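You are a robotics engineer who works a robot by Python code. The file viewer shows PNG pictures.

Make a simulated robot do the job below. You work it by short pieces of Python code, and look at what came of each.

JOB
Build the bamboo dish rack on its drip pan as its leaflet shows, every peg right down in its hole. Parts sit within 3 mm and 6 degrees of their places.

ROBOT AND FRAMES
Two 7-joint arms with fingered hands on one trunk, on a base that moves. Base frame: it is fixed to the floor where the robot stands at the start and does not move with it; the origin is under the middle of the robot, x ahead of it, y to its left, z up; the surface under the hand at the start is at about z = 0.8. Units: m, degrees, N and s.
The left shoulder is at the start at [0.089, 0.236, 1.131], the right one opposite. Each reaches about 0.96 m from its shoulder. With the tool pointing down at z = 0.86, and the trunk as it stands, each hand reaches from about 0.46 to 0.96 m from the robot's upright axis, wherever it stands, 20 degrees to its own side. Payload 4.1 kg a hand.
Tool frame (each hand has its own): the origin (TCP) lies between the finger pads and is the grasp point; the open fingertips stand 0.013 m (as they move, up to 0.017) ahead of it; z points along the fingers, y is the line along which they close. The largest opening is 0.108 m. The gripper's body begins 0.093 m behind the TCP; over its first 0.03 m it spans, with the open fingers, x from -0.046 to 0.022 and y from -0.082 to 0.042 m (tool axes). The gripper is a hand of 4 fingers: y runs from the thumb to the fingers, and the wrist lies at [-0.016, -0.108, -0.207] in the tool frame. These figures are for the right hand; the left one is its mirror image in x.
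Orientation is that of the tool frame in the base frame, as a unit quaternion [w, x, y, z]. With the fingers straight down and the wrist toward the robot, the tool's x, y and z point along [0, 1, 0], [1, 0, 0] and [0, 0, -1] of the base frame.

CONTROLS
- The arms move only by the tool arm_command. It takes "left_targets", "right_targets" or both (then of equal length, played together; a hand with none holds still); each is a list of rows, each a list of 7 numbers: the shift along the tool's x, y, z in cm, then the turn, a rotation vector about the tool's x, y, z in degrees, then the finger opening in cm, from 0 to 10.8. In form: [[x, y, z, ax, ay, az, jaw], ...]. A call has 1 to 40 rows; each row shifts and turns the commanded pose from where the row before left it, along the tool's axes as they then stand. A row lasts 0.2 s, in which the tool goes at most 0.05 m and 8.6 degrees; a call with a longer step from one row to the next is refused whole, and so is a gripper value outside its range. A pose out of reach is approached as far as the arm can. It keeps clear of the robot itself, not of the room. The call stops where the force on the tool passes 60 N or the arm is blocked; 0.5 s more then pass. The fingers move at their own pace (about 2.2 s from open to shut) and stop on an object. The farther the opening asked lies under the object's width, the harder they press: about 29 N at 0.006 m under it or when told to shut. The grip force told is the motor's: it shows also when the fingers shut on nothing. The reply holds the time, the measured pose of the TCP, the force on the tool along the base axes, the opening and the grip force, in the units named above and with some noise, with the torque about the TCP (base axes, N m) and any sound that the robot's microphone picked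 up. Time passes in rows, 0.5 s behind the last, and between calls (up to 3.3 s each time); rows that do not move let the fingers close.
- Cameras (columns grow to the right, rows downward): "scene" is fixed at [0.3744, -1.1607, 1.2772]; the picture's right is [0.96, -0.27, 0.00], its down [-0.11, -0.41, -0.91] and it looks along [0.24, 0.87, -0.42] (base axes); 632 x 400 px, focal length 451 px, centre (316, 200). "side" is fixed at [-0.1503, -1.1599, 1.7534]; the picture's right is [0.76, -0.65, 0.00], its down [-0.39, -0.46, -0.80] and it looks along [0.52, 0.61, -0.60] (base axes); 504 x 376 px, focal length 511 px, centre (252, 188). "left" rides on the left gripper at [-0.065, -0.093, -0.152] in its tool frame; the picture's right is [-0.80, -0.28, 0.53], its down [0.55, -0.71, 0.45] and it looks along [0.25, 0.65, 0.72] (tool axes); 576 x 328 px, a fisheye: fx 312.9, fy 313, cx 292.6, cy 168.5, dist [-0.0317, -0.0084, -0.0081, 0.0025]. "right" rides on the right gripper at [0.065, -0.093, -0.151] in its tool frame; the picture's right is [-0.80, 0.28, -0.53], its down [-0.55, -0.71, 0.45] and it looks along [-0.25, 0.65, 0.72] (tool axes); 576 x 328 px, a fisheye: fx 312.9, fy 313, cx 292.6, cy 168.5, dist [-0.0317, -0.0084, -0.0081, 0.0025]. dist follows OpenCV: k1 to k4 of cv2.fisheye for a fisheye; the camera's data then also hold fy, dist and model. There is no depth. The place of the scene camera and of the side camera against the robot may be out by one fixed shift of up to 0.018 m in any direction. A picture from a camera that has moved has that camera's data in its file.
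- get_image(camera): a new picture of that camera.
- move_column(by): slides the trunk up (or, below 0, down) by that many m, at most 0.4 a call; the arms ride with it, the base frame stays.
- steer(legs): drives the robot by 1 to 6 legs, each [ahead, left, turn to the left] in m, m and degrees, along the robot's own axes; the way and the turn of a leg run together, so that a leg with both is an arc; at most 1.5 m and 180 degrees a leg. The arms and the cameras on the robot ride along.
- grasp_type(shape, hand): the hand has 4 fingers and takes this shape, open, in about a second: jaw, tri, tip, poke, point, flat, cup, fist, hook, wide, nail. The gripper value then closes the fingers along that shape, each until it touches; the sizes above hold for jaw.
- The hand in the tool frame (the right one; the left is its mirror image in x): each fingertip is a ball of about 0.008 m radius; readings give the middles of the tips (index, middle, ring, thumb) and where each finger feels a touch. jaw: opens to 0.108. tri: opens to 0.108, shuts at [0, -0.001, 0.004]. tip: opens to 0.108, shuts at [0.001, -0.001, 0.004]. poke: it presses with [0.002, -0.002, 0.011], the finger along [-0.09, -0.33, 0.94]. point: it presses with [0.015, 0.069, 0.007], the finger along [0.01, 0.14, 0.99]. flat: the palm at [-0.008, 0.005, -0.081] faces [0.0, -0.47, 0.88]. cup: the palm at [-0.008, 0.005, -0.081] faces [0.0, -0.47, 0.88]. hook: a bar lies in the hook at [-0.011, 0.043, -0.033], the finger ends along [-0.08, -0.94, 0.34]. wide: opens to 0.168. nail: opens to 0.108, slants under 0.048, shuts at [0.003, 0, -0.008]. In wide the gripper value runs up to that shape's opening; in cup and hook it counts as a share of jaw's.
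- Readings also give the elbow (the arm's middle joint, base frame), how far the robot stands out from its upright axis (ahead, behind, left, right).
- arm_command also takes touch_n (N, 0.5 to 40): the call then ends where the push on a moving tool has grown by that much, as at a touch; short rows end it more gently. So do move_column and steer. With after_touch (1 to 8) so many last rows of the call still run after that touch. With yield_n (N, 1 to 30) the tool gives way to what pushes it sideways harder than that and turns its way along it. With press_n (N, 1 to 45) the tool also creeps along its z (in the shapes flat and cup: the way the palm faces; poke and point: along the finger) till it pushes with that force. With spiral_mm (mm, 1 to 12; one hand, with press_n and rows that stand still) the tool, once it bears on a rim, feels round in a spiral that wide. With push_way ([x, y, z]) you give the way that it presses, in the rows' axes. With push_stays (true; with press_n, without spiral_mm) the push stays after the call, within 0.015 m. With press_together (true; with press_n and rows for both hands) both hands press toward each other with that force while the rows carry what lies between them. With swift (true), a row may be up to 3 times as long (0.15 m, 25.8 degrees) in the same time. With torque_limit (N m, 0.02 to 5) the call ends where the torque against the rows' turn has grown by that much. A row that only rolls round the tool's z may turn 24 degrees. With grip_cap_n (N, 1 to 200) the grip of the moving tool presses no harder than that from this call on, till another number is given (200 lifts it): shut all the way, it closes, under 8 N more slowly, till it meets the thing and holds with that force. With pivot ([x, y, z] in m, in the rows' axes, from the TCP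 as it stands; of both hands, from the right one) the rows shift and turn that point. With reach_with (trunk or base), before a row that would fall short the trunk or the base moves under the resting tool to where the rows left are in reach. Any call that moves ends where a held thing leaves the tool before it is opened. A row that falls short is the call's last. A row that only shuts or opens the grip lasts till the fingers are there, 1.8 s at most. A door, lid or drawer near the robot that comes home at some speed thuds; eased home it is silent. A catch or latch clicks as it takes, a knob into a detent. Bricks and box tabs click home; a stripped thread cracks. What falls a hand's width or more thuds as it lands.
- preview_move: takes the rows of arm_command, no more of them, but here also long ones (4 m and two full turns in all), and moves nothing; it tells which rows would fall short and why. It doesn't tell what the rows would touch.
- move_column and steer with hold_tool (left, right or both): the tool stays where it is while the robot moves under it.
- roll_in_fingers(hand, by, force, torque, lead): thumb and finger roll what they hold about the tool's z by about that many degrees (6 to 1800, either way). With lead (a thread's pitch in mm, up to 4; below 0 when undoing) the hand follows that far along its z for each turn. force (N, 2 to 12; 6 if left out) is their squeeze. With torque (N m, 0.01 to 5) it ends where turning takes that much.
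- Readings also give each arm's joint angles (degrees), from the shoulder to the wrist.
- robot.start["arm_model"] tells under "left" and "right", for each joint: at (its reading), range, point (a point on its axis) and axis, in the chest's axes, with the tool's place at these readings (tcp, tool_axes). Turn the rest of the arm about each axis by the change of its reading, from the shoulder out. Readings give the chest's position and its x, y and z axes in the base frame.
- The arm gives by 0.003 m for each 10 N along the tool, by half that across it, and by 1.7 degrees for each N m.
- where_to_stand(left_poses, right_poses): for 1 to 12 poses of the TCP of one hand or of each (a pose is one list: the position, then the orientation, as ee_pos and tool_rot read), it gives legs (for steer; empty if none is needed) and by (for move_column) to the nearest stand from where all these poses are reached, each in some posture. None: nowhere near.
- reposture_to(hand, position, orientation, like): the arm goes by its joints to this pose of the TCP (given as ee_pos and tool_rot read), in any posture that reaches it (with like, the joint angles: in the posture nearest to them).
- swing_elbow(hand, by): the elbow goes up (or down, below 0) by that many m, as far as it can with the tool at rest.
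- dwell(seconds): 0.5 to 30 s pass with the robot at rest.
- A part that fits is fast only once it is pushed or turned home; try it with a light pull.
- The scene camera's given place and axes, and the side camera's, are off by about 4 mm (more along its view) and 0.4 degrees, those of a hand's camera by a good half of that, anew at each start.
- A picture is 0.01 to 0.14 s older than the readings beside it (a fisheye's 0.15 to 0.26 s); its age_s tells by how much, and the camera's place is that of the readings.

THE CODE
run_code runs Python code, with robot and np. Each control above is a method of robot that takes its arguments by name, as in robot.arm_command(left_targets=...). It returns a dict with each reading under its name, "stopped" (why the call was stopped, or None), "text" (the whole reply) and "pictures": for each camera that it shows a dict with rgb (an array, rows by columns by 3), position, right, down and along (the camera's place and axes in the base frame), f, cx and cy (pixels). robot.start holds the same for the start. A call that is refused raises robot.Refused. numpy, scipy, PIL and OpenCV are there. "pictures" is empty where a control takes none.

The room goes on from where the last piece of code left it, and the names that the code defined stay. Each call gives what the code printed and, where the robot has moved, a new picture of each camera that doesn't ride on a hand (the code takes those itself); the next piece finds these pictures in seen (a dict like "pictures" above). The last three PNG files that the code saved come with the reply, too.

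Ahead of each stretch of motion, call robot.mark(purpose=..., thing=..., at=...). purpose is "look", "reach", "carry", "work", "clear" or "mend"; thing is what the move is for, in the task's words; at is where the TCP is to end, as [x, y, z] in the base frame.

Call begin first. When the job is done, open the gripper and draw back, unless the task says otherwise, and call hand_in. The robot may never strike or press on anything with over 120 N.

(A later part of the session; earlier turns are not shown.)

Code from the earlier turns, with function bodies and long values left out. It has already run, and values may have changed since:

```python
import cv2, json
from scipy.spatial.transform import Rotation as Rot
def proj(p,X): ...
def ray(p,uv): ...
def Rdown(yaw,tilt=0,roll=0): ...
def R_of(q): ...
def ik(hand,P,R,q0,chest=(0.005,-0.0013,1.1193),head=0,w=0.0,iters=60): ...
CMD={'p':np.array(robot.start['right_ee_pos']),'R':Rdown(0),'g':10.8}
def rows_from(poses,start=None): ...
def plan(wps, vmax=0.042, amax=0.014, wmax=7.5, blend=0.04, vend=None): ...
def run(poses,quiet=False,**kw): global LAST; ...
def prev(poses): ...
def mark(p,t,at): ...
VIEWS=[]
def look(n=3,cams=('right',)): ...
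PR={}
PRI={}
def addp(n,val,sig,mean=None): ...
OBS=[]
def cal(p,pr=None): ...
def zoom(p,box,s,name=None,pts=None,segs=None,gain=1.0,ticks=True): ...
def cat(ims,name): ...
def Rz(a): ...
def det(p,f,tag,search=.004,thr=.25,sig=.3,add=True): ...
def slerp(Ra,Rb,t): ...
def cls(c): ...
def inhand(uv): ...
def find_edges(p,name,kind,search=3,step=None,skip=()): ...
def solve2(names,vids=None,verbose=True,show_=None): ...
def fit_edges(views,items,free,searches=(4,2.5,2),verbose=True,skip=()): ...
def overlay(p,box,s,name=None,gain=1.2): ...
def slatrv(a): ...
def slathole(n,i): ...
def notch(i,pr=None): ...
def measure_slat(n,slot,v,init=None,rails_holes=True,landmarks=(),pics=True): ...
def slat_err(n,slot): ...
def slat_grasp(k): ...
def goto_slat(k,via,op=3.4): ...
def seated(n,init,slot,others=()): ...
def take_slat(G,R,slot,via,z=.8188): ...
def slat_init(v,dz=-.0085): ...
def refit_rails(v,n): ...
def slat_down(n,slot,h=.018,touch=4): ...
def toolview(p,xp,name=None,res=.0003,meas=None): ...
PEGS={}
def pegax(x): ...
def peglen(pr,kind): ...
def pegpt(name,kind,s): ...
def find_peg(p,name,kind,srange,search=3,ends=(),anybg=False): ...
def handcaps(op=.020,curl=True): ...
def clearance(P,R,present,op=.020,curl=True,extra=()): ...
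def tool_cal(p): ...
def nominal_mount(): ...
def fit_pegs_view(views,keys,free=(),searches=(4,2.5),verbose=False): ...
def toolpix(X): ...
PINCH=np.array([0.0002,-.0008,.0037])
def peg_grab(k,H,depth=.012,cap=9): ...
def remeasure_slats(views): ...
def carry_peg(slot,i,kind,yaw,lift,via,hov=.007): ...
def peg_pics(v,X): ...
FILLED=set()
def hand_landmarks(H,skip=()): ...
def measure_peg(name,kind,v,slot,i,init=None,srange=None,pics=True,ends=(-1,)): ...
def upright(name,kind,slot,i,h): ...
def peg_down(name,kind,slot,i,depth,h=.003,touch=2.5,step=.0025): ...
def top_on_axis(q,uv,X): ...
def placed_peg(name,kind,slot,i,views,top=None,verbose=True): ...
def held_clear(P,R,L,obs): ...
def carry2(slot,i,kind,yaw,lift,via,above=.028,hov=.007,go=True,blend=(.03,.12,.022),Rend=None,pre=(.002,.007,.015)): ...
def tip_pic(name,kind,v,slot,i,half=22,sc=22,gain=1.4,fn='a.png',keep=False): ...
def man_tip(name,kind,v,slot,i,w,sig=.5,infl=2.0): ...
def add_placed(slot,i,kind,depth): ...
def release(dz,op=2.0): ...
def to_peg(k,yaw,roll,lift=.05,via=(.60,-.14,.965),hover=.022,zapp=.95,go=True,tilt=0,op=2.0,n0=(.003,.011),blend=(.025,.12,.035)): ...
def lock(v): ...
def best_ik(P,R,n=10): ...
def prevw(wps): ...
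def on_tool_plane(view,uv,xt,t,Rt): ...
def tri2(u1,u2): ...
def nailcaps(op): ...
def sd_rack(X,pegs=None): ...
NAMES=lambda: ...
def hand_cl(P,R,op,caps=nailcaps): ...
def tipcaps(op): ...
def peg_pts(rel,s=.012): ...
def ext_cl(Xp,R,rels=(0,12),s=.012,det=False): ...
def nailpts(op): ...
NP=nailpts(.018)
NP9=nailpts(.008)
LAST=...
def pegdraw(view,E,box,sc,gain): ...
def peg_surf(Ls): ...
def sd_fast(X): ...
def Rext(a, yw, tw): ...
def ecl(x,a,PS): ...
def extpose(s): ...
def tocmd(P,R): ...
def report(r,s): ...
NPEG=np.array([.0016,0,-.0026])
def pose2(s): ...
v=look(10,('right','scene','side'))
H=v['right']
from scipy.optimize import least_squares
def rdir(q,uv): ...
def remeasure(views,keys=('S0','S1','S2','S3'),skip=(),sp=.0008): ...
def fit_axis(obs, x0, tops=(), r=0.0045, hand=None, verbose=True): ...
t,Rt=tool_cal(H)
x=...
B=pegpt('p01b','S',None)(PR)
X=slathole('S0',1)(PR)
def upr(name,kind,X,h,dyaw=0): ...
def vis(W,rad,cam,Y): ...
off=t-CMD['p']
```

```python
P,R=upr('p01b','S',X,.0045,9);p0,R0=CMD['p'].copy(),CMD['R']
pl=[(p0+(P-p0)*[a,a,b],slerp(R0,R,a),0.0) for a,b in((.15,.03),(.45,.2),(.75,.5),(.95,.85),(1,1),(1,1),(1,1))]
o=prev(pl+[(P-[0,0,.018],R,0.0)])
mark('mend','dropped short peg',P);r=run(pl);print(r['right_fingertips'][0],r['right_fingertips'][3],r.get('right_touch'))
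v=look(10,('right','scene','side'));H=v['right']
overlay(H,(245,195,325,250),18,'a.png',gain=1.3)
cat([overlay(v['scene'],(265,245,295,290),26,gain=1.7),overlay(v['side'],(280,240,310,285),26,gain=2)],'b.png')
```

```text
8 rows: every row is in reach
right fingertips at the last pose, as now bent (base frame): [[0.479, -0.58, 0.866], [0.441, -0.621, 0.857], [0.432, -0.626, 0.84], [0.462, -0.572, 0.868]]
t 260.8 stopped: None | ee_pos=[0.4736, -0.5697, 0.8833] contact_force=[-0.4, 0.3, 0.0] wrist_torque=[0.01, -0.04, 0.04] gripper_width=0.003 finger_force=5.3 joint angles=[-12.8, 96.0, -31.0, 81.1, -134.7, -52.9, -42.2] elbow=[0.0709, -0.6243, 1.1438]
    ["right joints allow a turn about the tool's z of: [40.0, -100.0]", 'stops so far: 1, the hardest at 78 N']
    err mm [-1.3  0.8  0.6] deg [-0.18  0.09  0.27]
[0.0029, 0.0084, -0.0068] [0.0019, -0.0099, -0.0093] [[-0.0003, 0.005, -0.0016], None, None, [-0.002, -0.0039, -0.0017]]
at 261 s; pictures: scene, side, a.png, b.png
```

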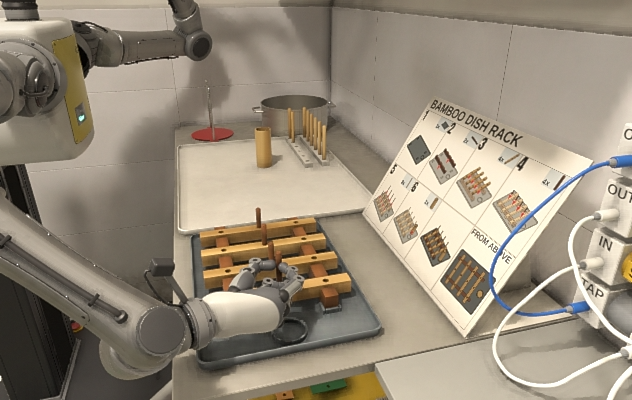

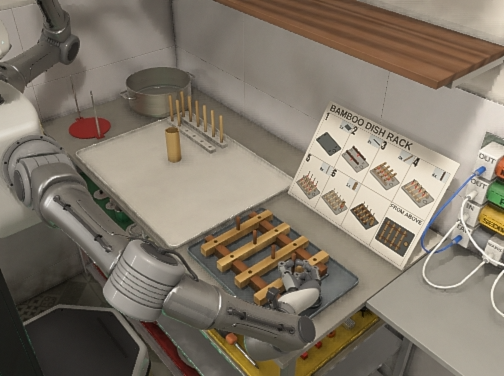

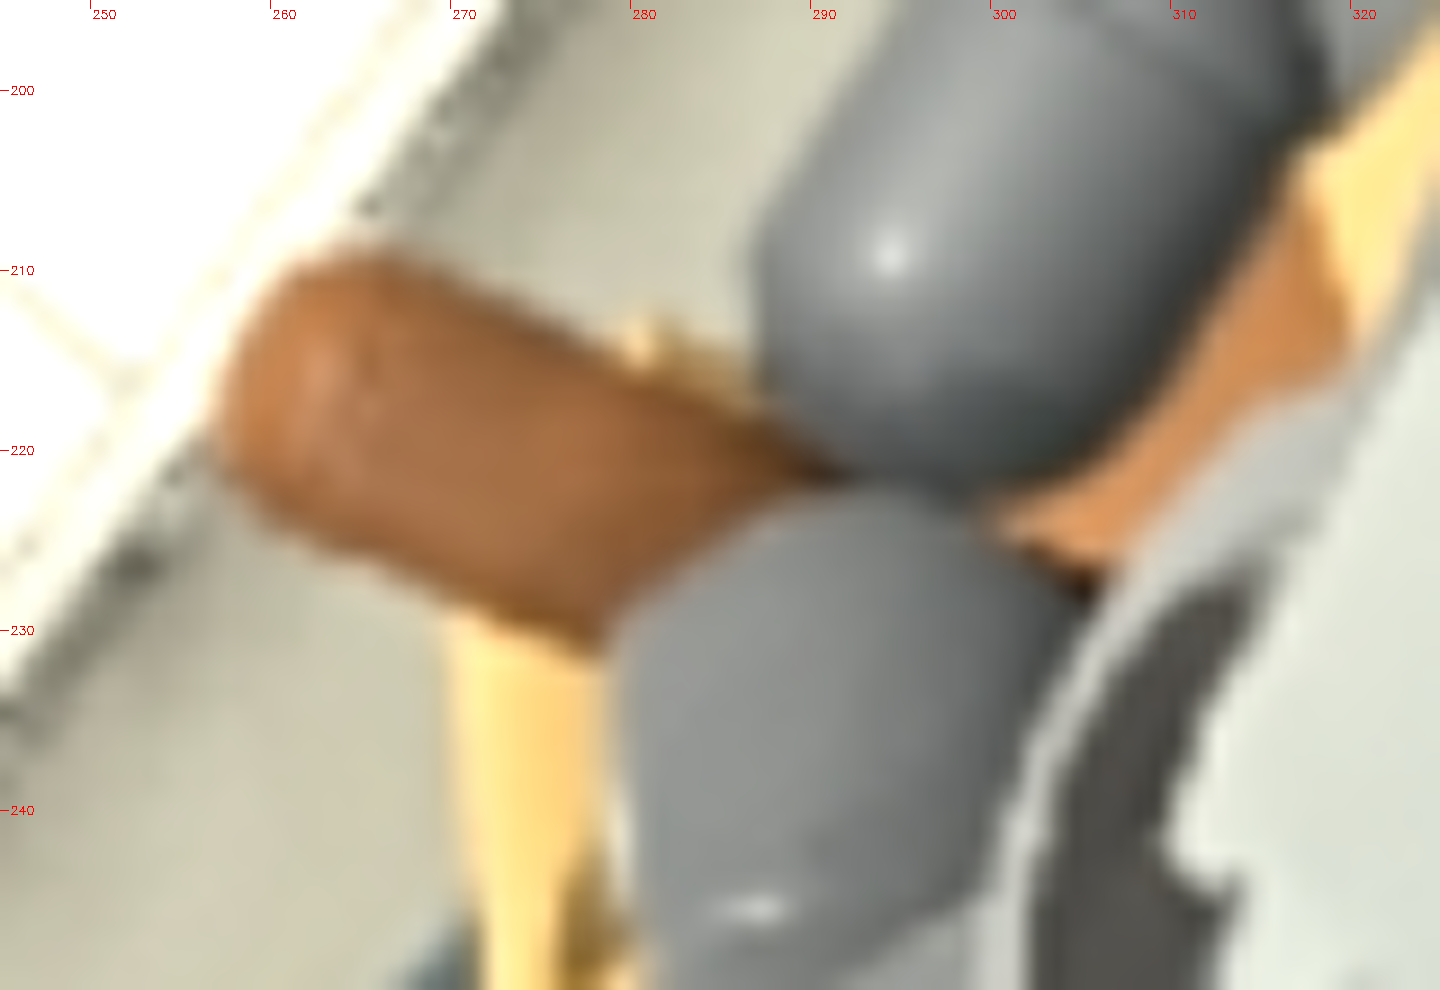

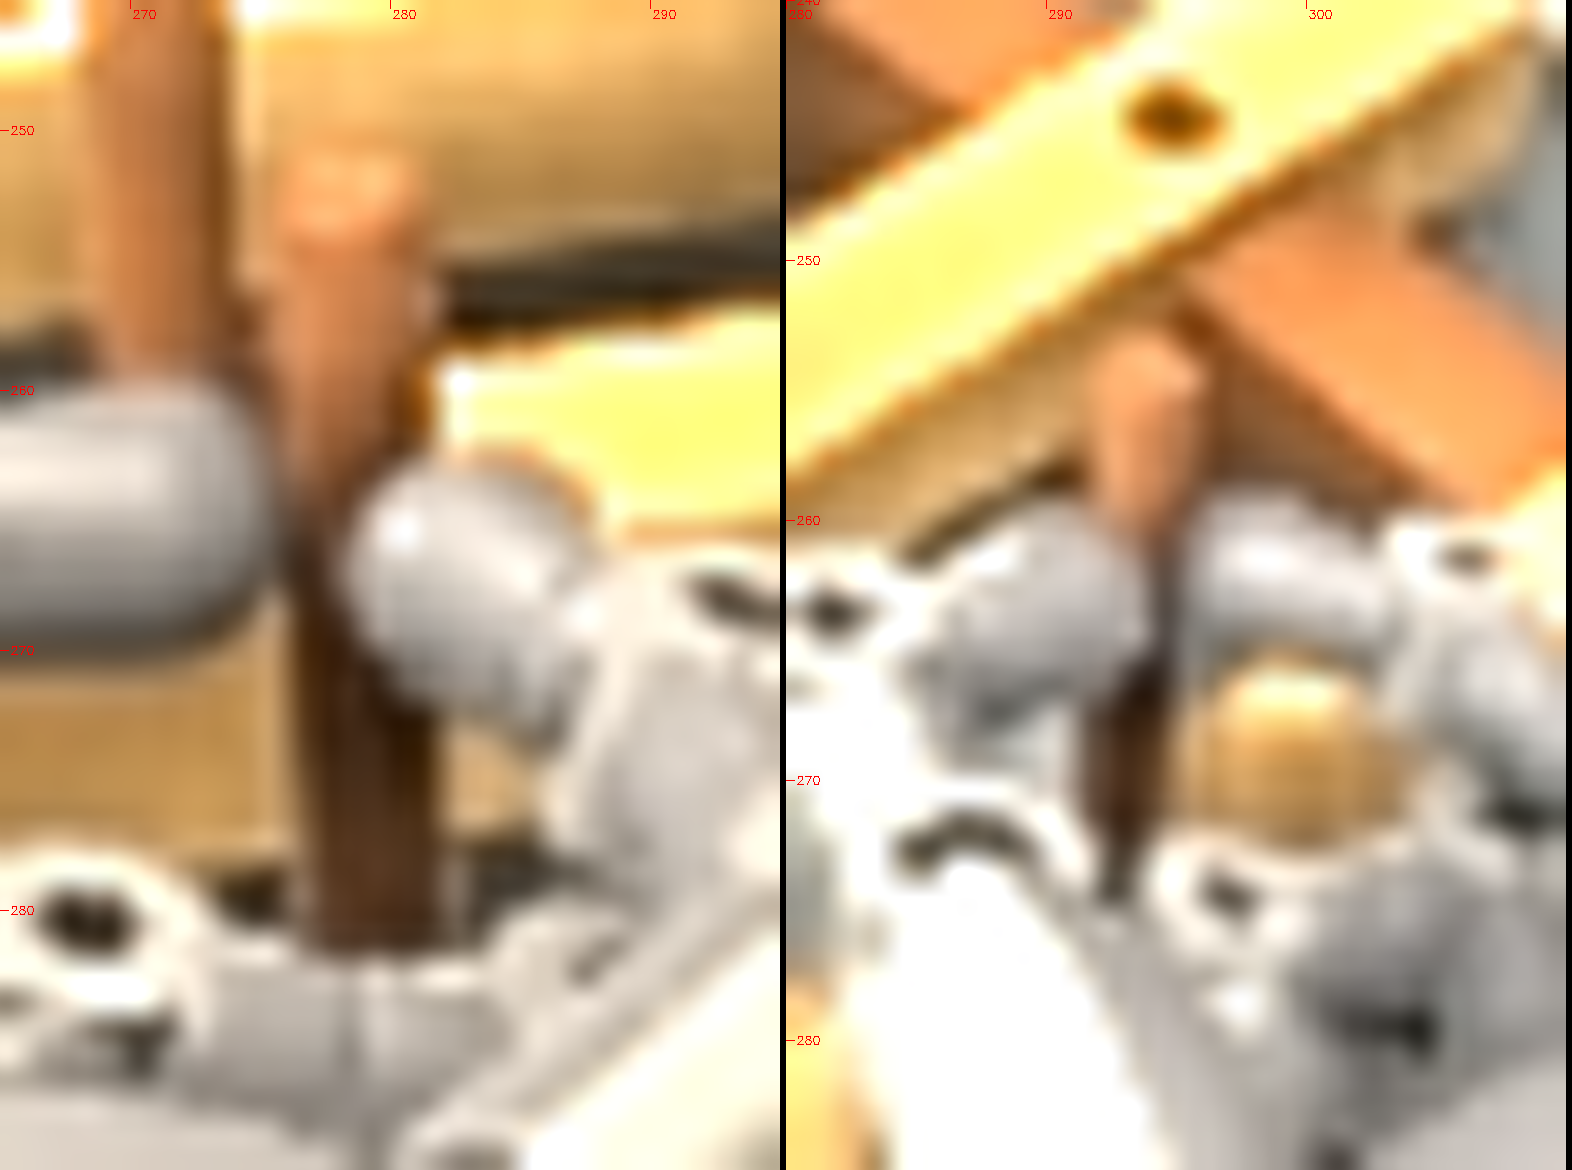

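```python
t,Rt=tool_cal(H)
x=fit_axis([(H,(245,195),18,0,[(450,272),(520,308),(590,340),(700,388),(1060,553),(290,530),(380,570),(470,610),(560,645)],.5),
 (v['scene'],(265,245),26,0,[(272,260),(272,330),(286,620),(293,720),(298,820),(300,920),(428,240),(433,400),(441,740),(443,820),(446,900)],.3),
 (v['side'],(280,240),26,786,[(1090,400),(1090,470),(1082,720),(1080,790),(1203,400),(1195,480),(1174,720),(1172,790)],.3)],np.r_[t+Rt@NPEG+[0,0,.02],0,0],
 tops=[(H,(245,195),18,0,(243,318),.5),(v['scene'],(265,245),26,0,(350,143),.5),(v['side'],(280,240),26,786,(1145,325),.5)],r=.0046)
addp('p01c',x,[.001]*3+[3,3]);PEGS['p01c']=(0,0,'S');B=pegpt('p01c','S',None)(PR)
print('tip-hole',np.round((B-X)*1000,1),'axis in tool',np.round(Rt.T@pegax(x),3),'top in tool',np.round(Rt.T@(x[:3]-t),4),np.round(Rt.T@(x[:3]-pegax(x)*.02-t),4))
print('hole px',proj(cal(v['scene']),X),proj(cal(v['side']),X),'tip px',proj(cal(v['scene']),B),proj(cal(v['side']),B))
```

```text
fit [ 0.4731 -0.5697  0.9095  0.5426  1.2827  0.0002  0.0024  0.0022] res [ 1.1  0.6  0.5  0.6 -0.2  0.4  0.5  0.7  0.4 -0.1  0.2 -0.1 -0.5 -0.6 -0.4  0.  -0.  -0.4 -0.5 -0.5  0.9  0.3 -0.5 -0.8  0.4  0.1 -0.6 -0.3  0.3 -0.4 -1.4
  0.2  2.4  2.2] tip sd mm [0.4  0.76 1.01] lean sd [0.6 1. ]
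tip-hole [-1.8  0.4  6.6] axis in tool [ 0.988 -0.155  0.005] top in tool [ 0.0246 -0.0045 -0.0013] [ 0.0048 -0.0014 -0.0014]
hole px [280.3595 288.0121] [292.8864 273.7934] tip px [279.0532 284.5935] [292.3711 272.1353]
at 261 s; pictures: none, as the robot has not moved
```

```python
p0=CMD['p'].copy();R=CMD['R'];m0=np.array(LAST['right_ee_pos']);d=np.array([.0018,-.0004,0])
pl=[(p0+d*a-[0,0,dz],R,0.0) for a,dz in((.6,.0005),(1,.0015),(1,.003),(1,.0045),(1,.006),(1,.0075),(1,.009),(1,.0095),(1,.0095))]
mark('mend','dropped short peg',pl[-1][0]-[0,0,.008]);r=run(pl,touch_n=2.5);print(np.round((np.array(r['right_ee_pos'])-m0)*1000,1),r['right_fingertips'][0],r['right_fingertips'][3],r.get('right_touch'))
v=look(8,('right','scene','side'));H=v['right']
overlay(H,(245,195,325,250),18,'a.png',gain=1.3)
cat([overlay(v['scene'],(265,245,295,290),26,gain=1.7),overlay(v['side'],(280,240,310,285),26,gain=2)],'b.png')
```

```text
t 263.1 stopped: None | ee_pos=[0.4756, -0.5685, 0.8731] contact_force=[0.3, 0.4, 0.0] wrist_torque=[0.01, 0.0, -0.02] gripper_width=0.0027 finger_force=4.2 joint angles=[-11.5, 94.3, -31.5, 80.0, -136.3, -52.5, -41.7] elbow=[0.07, -0.6244, 1.1287]
    ["right joints allow a turn about the tool's z of: [40.0, -100.0]", 'stops so far: 1, the hardest at 78 N']
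    err mm [-1.1  2.4 -0.1] deg [-0.18  0.09  0.27]
[  2.    1.2 -10.2] [0.0029, 0.0084, -0.0068] [0.0019, -0.0099, -0.0093] [[-0.001, 0.005, -0.0012], None, None, [0.0013, -0.0042, -0.0015]]
at 263 s; pictures: scene, side, a.png, b.png
```

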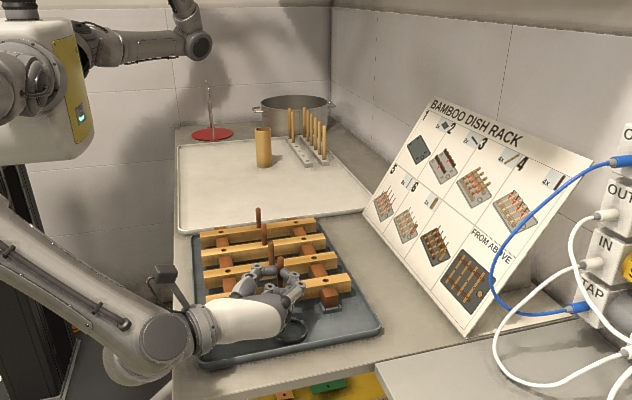

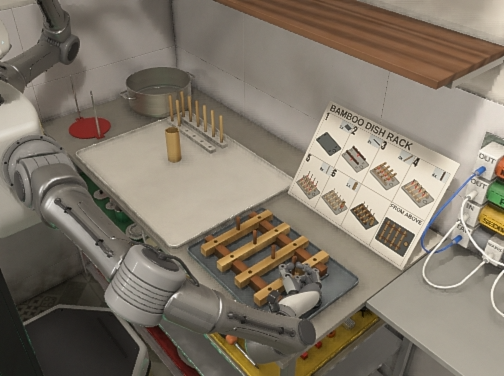

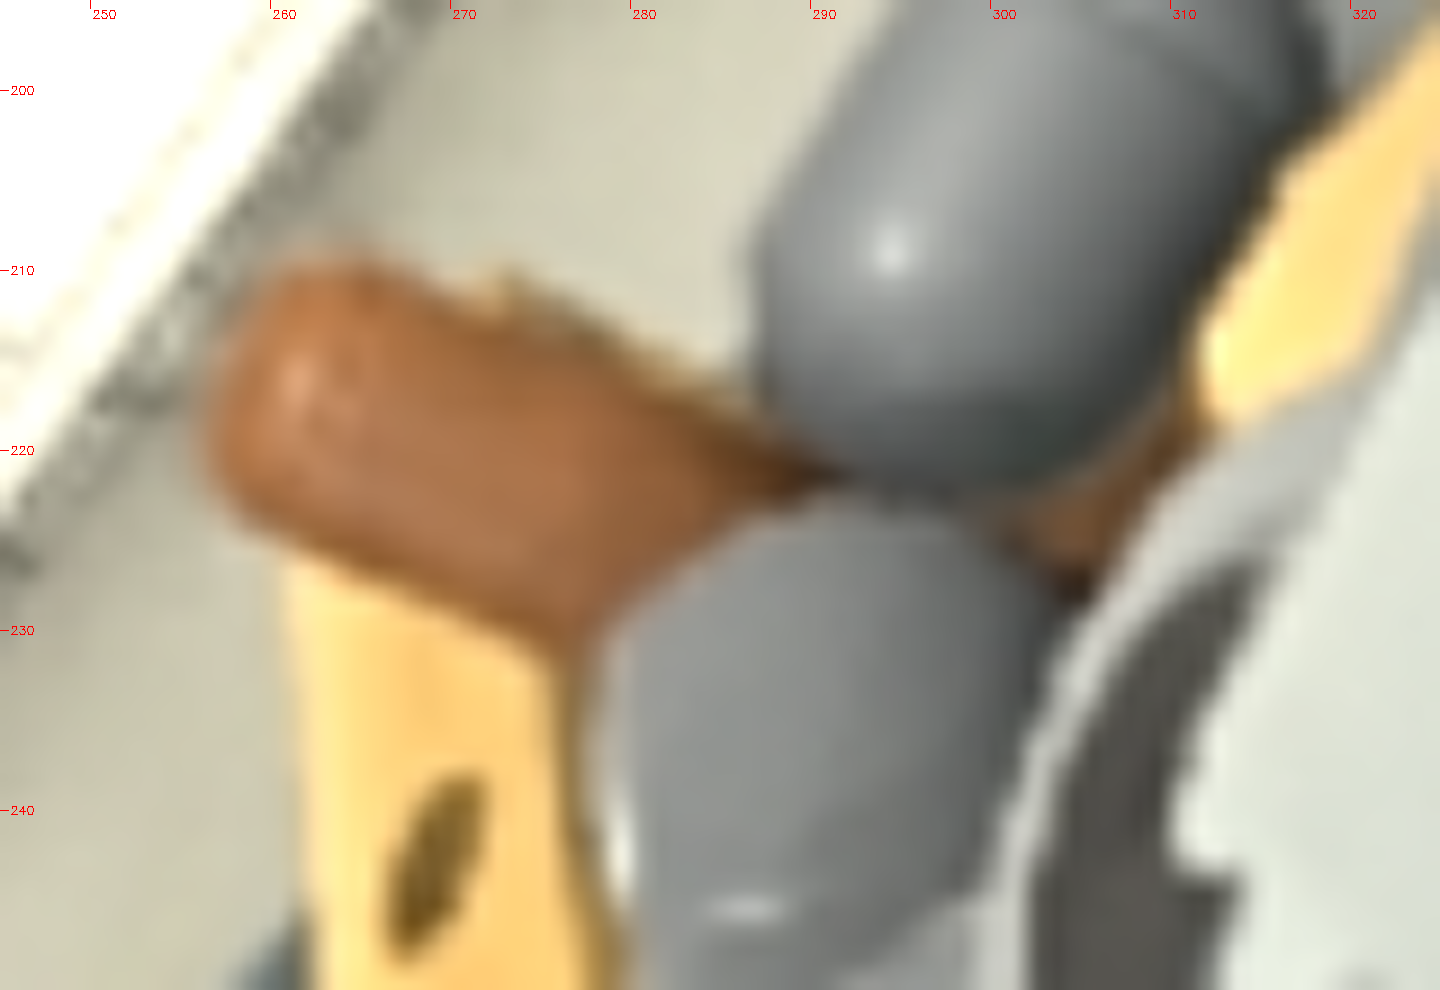

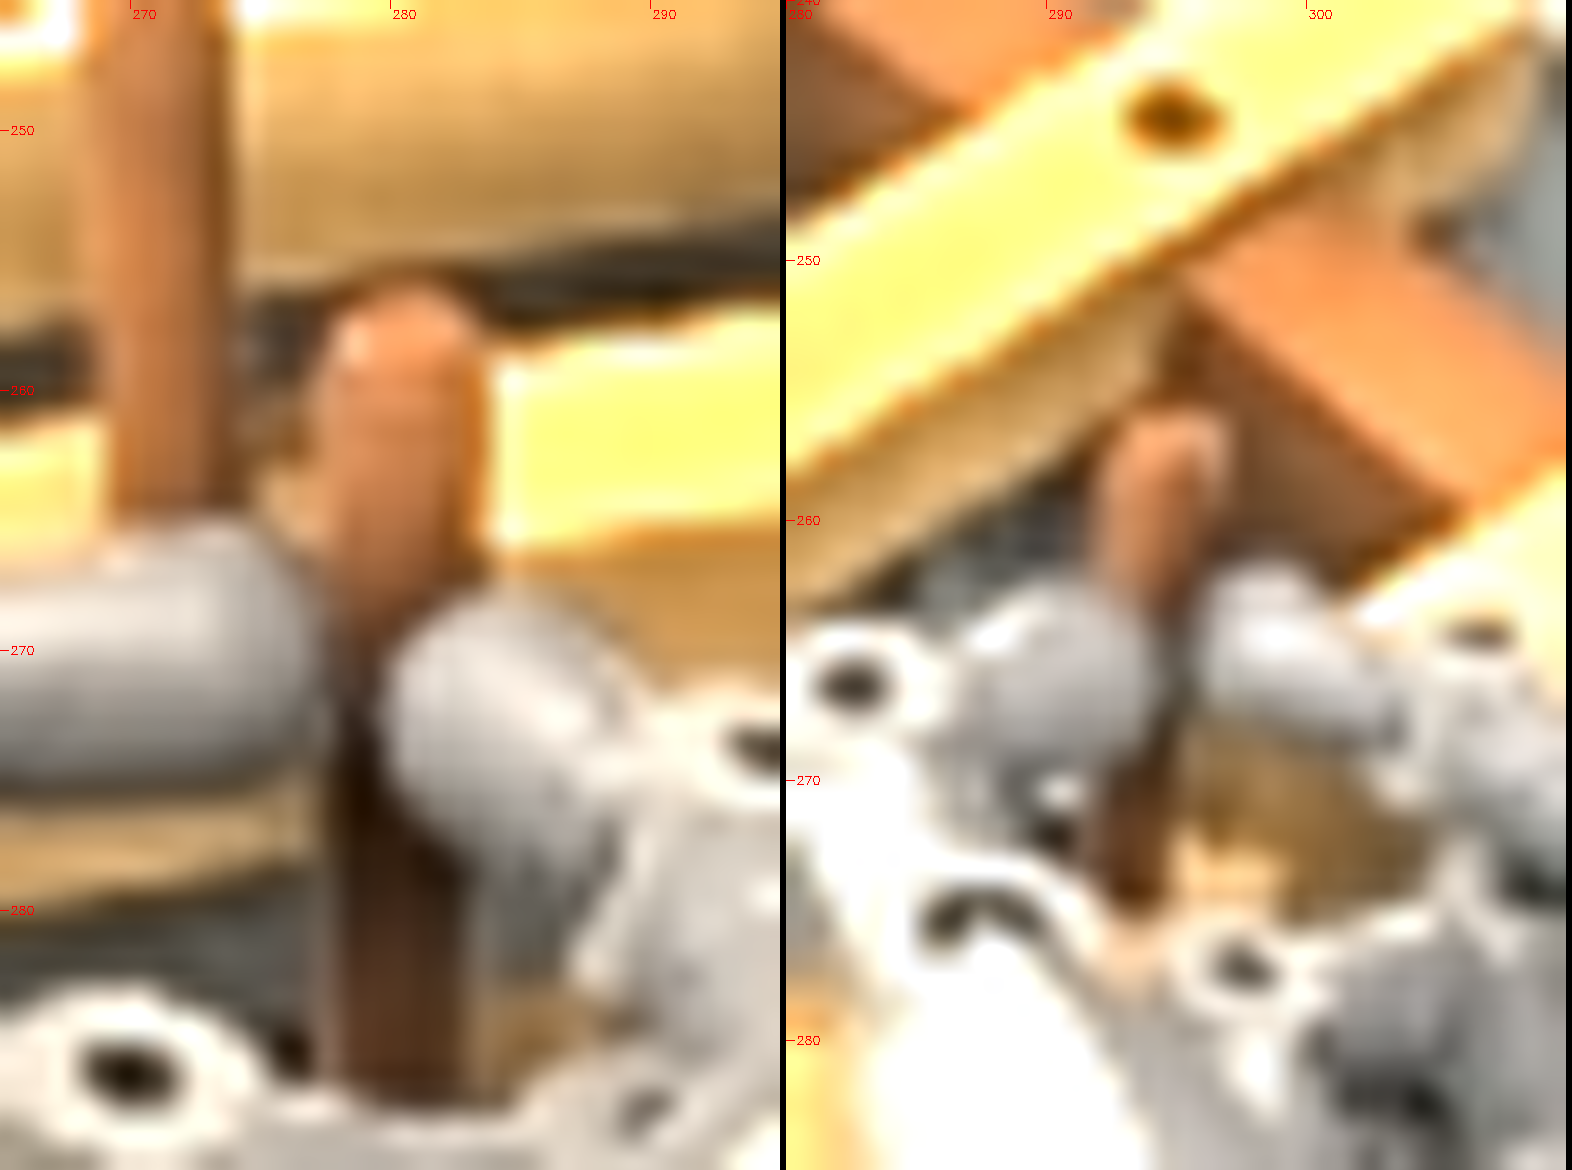

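```python
p0=CMD['p'].copy();R=CMD['R'];m0=np.array(LAST['right_ee_pos']);d=np.array([-.0008,-.0010,0])
pl=[(p0+d*a-[0,0,dz],R,0.0) for a,dz in((.6,.001),(1,.003),(1,.005),(1,.007),(1,.0085),(1,.009))]
mark('mend','dropped short peg',pl[-1][0]);r=run(pl,touch_n=2.5);print(np.round((np.array(r['right_ee_pos'])-m0)*1000,1),r['right_fingertips'][0],r['right_fingertips'][3],r.get('right_touch'))
if r['stopped']: CMD['p']=p0+(np.array(r['right_ee_pos'])-m0)
if m0[2]-r['right_ee_pos'][2]>.005:
    mark('clear','short dark peg in its hole',CMD['p']);r=run([(CMD['p'].copy(),R,2.2)]);print(r.get('right_touch'))
v=look(8,('right','scene','side'));H=v['right']
overlay(H,(225,175,345,275),10,'a.png',gain=1.3)
cat([overlay(v['scene'],(255,245,305,305),18,gain=1.5),overlay(v['side'],(270,235,320,295),18,gain=1.7)],'b.png')
```

```text
t 264.8 stopped: None | ee_pos=[0.4755, -0.5705, 0.8652] contact_force=[-0.5, 0.0, -0.1] wrist_torque=[-0.01, -0.01, 0.0] gripper_width=0.0019 finger_force=4.8 joint angles=[-10.8, 93.0, -32.0, 78.9, -137.5, -52.7, -41.4] elbow=[0.0715, -0.6224, 1.1231]
    ["right joints allow a turn about the tool's z of: [40.0, -90.0]", 'stops so far: 1, the hardest at 78 N']
    err mm [-0.4  1.4  1. ] deg [-0.18  0.09  0.27]
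[-0.1 -2.  -7.9] [0.0029, 0.0084, -0.0068] [0.0019, -0.0099, -0.0093] [[-0.0008, 0.0051, -0.0014], None, None, [-0.0027, -0.0038, -0.0011]]
t 266.2 stopped: None | ee_pos=[0.4749, -0.5708, 0.8651] contact_force=[1.0, -0.9, -0.5] wrist_torque=[0.01, -0.01, 0.0] gripper_width=0.0209 finger_force=0.1 joint angles=[-10.9, 93.0, -32.0, 79.0, -137.4, -52.7, -41.6] elbow=[0.0694, -0.6255, 1.1271]
    ["right joints allow a turn about the tool's z of: [40.0, -90.0]", 'stops so far: 1, the hardest at 78 N']
    err mm [-1.   1.1  0.9] deg [-0.18  0.09  0.27]
None
at 266 s; pictures: scene, side, a.png, b.png
```

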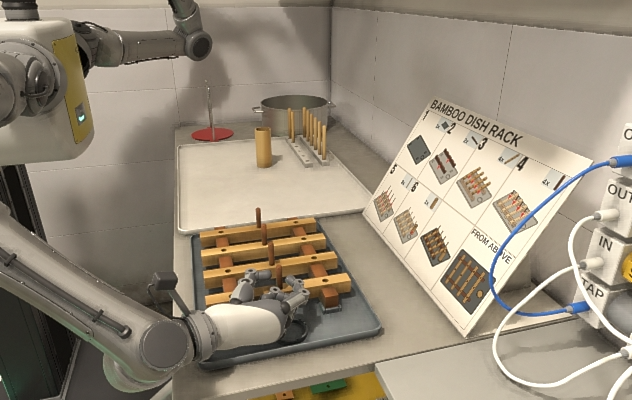

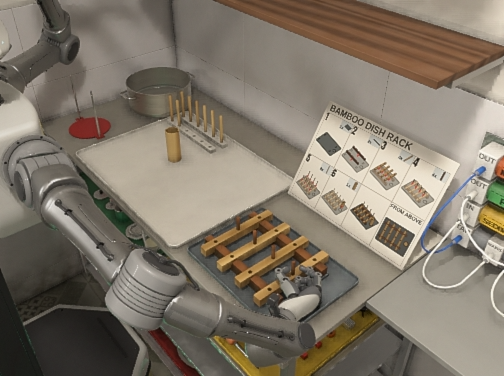

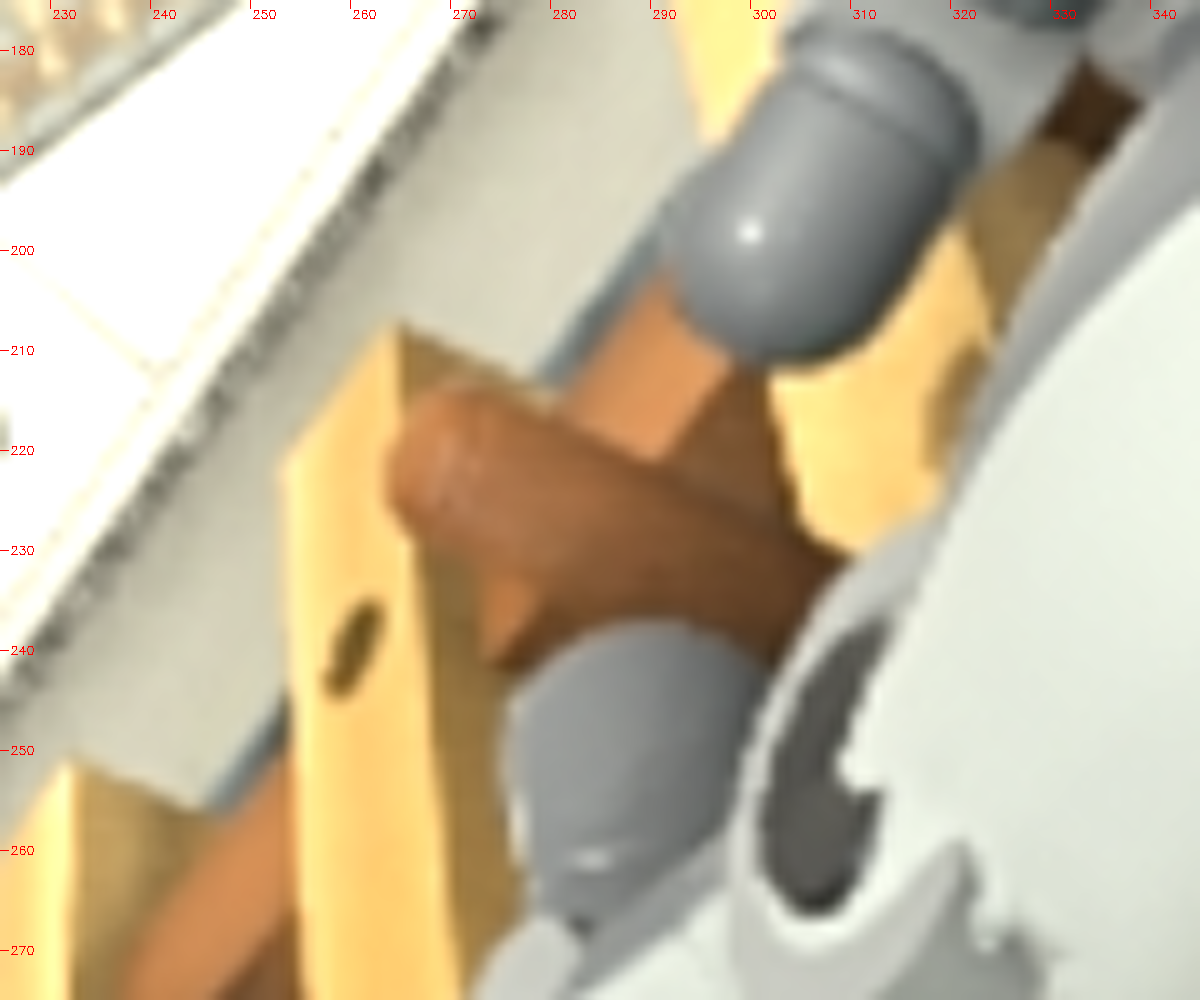

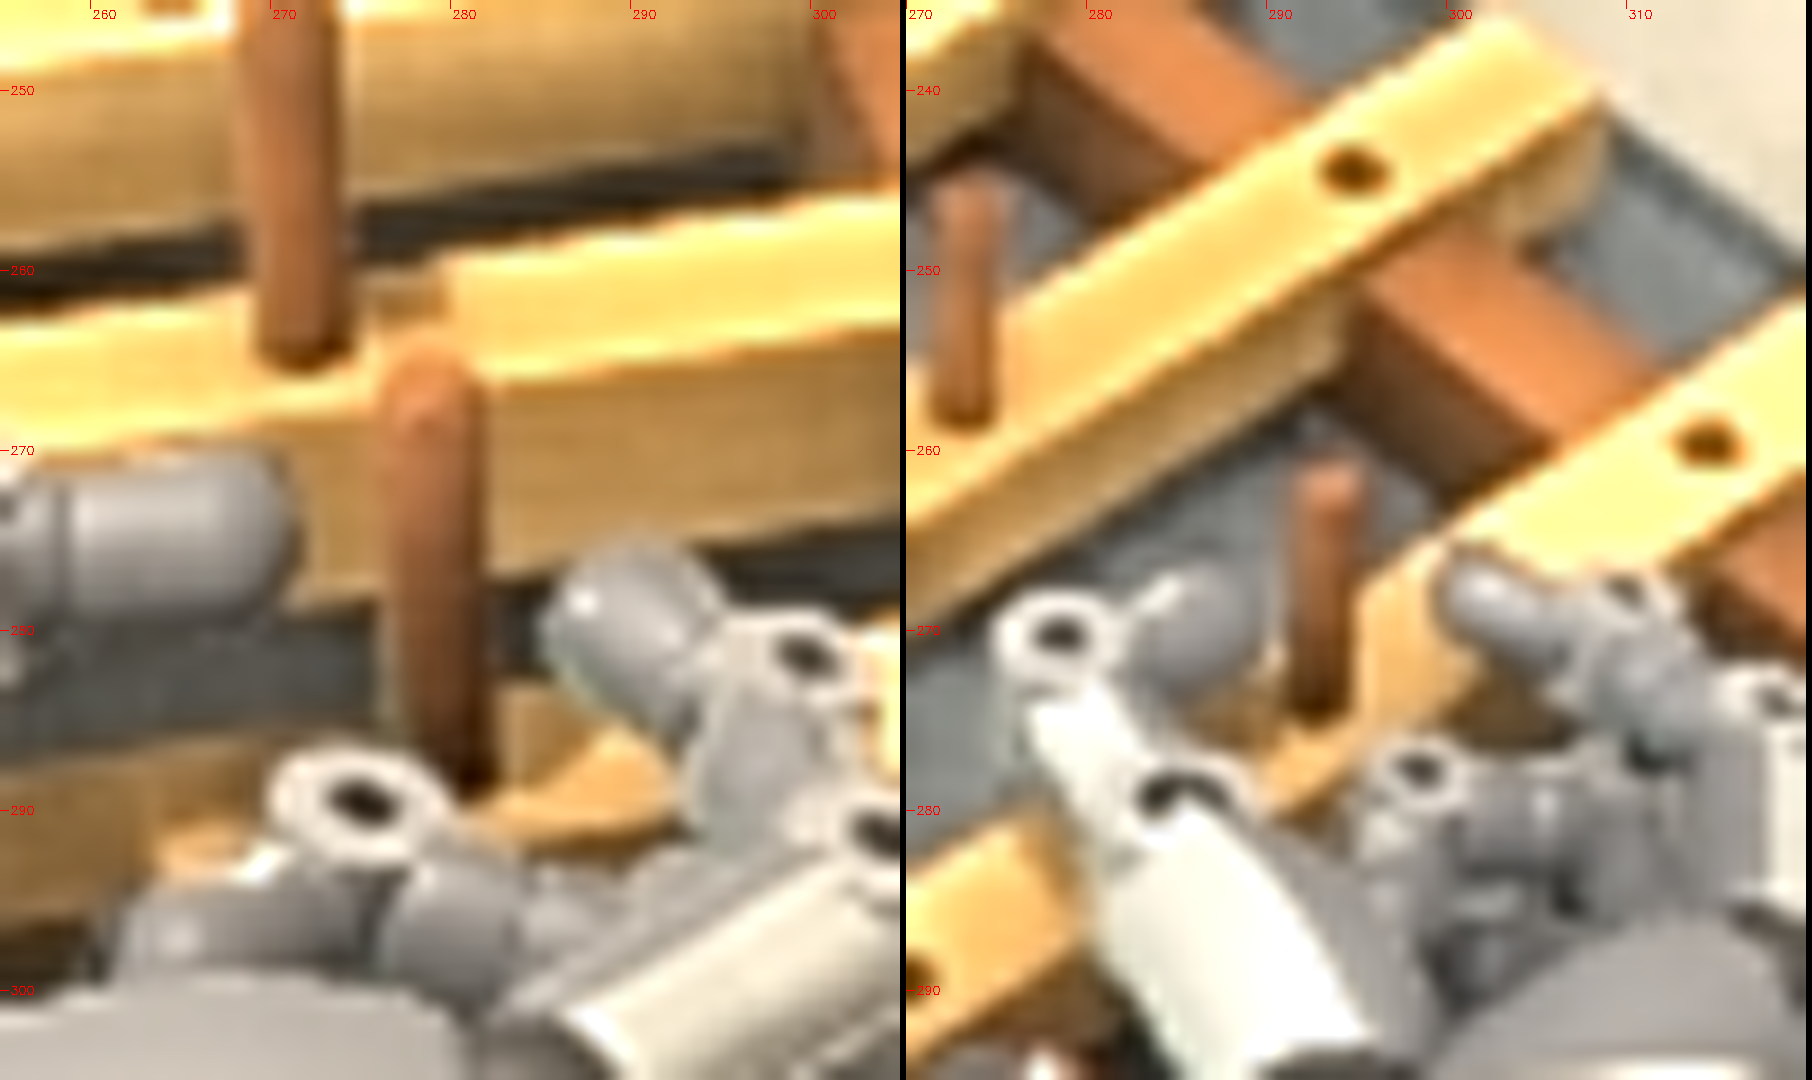

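```python
add_placed(0,1,'S',.019)
Hs=[VIEWS[i] for i in(101,110,119,146)]
ims=[]
for Hh in Hs[2:]:
    q=cal(Hh);t_,R_=tool_cal(Hh);box=np.array((255,190,325,280));im=zoom(Hh,box,11,gain=1.8)
    for k in(0,3):
        for dx,c in((0,(0,255,255)),(-.007,(255,0,255)),(.007,(255,255,0))):
            w=(proj(q,t_+R_@(Hh['tips'][k]+[dx,0,0]))-box[:2]+.5)*11;cv2.circle(im,(int(w[0]),int(w[1])),4,c,-1)
    ims.append(im);print(Hh['tips'][0],Hh['tips'][3])
cat(ims,'a.png')
for i,k in((101,'f1'),(110,'f2'),(119,'f3')):
    t_,R_=tool_cal(VIEWS[i]);print(k,np.round(PR[k],4),np.round(R_.T@(PR[k][:3]-t_),4))
```

```text
[0.0002 0.0176 0.0038] [-0.0018 -0.0187  0.0021]
[0.0003 0.0148 0.0035] [-0.0002 -0.0156  0.0032]
f1 [ 0.6793  0.091   0.8658  0.206  -0.0275] [-0.0049 -0.002   0.0238]
f2 [ 0.6795  0.137   0.8655 -0.7047  0.1255] [-0.0039 -0.0017  0.0235]
f3 [ 0.6789  0.1825  0.8661 -1.3245 -0.5064] [-0.0048 -0.0019  0.0245]
at 266 s; pictures: a.png
```

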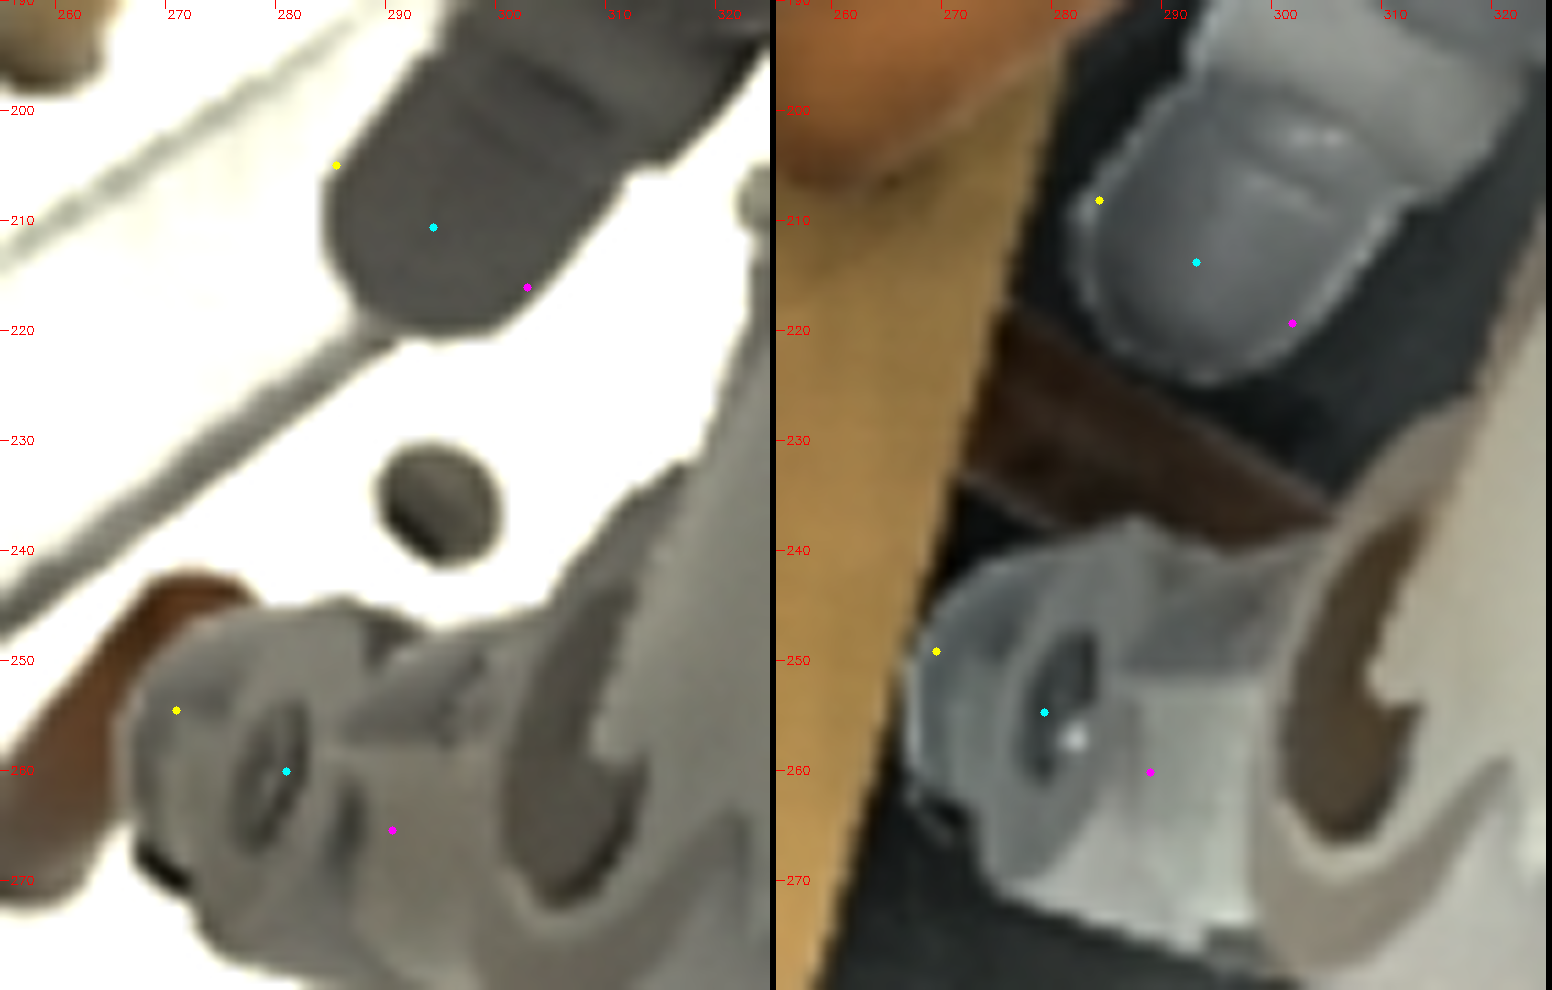

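```python
ch=tuple(LAST['chest position']);q0=np.array([96,107,-107,125,-124,57,-81.])
for slot,i in((3,0),(2,0),(1,0),(0,0),(3,2),(0,2)):
    X=slathole('S%d'%slot,i)(PR);o=[]
    for yaw in(-30,-45,-60,-75,-90):
        R=Rdown(yaw,0,6);m=[]
        for z in(1.01,.957,.915):
            q,e,mm,el=ik('right',np.r_[X[:2],z],R,q0,chest=ch,iters=60);m.append(round(q[3]) if e<.002 else -1)
        o.append((yaw,m))
    print(slot,i,o)
```

```text
3 0 [(-30, [142, -1, -1]), (-45, [143, -1, -1]), (-60, [141, 143, 144]), (-75, [138, 139, 140]), (-90, [133, 135, 135])]
2 0 [(-30, [135, 137, 138]), (-45, [137, 139, 140]), (-60, [137, 139, 140]), (-75, [135, 137, 137]), (-90, [131, 133, 133])]
1 0 [(-30, [126, 128, 128]), (-45, [129, 131, 132]), (-60, [130, 132, 133]), (-75, [129, 131, 132]), (-90, [126, 128, 128])]
0 0 [(-30, [115, 117, 117]), (-45, [119, 120, 121]), (-60, [121, 123, 123]), (-75, [121, 123, 123]), (-90, [119, 121, 121])]
3 2 [(-30, [118, 119, 120]), (-45, [118, 119, 120]), (-60, [115, 117, 117]), (-75, [111, 112, 113]), (-90, [106, 107, 107])]
0 2 [(-30, [96, 97, 97]), (-45, [99, 100, 100]), (-60, [99, 101, 101]), (-75, [98, 99, 100]), (-90, [94, 96, 96])]
at 266 s; pictures: none, as the robot has not moved
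```

```python
p0=CMD['p'].copy();R0=CMD['R'];zt=R0[:,2]*[1,1,0]
Rb=Rdown(-15,0,6);Rm=slerp(R0,Rdown(-35,0,6),.62);Pm=np.array([.53,-.50,.965])
a=[(p0+[0,0,dz]-zt*b,R0,2.2) for dz,b in((.003,.001),(.011,.004))];sv=dict(CMD);CMD['p']=a[-1][0]
pl=a+plan([(p0+[0,0,.06]-zt*.008,R0,2.2),(Pm,Rm,2.2)],blend=.025,vmax=.04);CMD.update(sv)
print([round((sd_rack(NP[:,:3]@R.T+P)-NP[:,3]).min()*1000) for P,R,_ in pl])
sv=dict(CMD);CMD.update(p=Pm,R=Rm,g=2.2)
tg=PR['b0'][:3]+[0,0,.022]-Rb@PINCH
pl2=plan([([.63,-.25,.985],Rdown(-32,0,6),2.0),(np.r_[tg[:2],.975],Rb,2.0),(tg,Rb,2.0)],blend=[.12,.03],vmax=.046,amax=.013);CMD.update(sv)
print(len(pl),len(pl2));o=prev(pl+pl2)
if 'every row is in reach' in o['text']:
    mark('clear','short dark peg in its hole',Pm);r=run(pl)
    r=robot.grasp_type(shape='tip',hand='right');LAST=r;CMD['g']=2.0
```

```text
[4, 6, 8, 19, 34, 32, 35, 42, 53, 66, 79, 84, 86]
13 17
30 rows: right hand would fall short: row 16, 17, 18, 19, 20, 21, 22, 23, 24, 25, 26, 27 (row 16: joint 2 at its end (1 is at the shoulder); short by 0.008 m and 1.0 degrees; another posture of the arm reaches the last pose; with reach_with the robot looks for a place from which the rows are in reach)
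right fingertips at the last pose, as now bent (base frame): [[0.746, 0.043, 0.953], [0.72, 0.034, 0.995], [0.712, 0.017, 1.002], [0.709, 0.051, 0.954]]
at 266 s; pictures: scene, side
```

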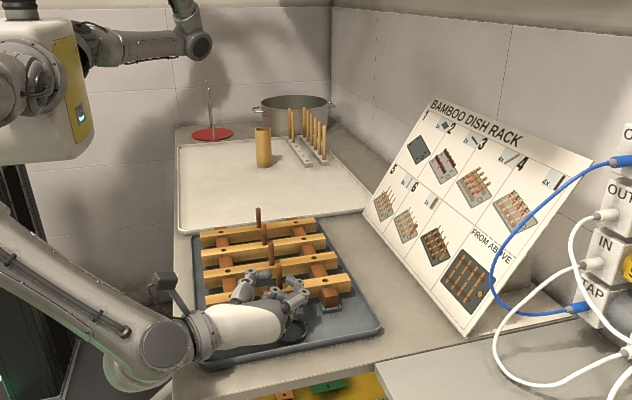

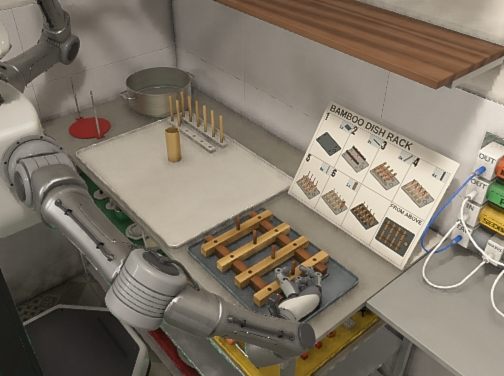

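```python
print([k for k in o.keys()])
def retreat(wps,blend):
    a=[(p0+[0,0,dz]-zt*b,R0,2.2) for dz,b in((.003,.001),(.011,.004))];sv=dict(CMD);CMD['p']=a[-1][0]
    pl=a+plan([(p0+[0,0,.06]-zt*.008,R0,2.2)]+wps,blend=[.025]+blend,vmax=.046,amax=.013);CMD.update(sv);return pl
end=[(np.r_[tg[:2],.975],Rb,2.0),(tg,Rb,2.0)]
V={'A':[([.52,-.47,.96],Rdown(-45,-8,55),2.2),([.60,-.25,.985],Rdown(-45,0,25),2.2)],
'B':[([.50,-.54,.96],Rdown(-55,0,45),2.2),([.55,-.42,.97],Rdown(-60,0,6),2.2),([.63,-.2,.985],Rdown(-40,0,6),2.2)],
'C':[([.56,-.42,.96],Rdown(-25,-8,70),2.2),([.64,-.2,.99],Rdown(-15,-5,35),2.2)],
'D':[([.48,-.55,.95],Rdown(-25,-15,40),2.2),([.52,-.45,.96],Rdown(-30,-15,5),2.2),([.63,-.2,.985],Rdown(-25,-5,6),2.2)]}
for k,w in V.items():
    pl=retreat(w+end,[.08]*len(w)+[.03]);print(k,len(pl));o=robot.preview_move(right_targets=rows_from(pl[:40]));print(o['text'].split('\n')[0][:400])
```

```text
['stopped', 'text', 'right hand would fall short', 'right fingertips at the last pose, as now bent (base frame)', 'pictures']
A 24
every row is in reach
B 29
every row is in reach
C 22
every row is in reach
D 30
every row is in reach
at 266 s; pictures: scene, side
```

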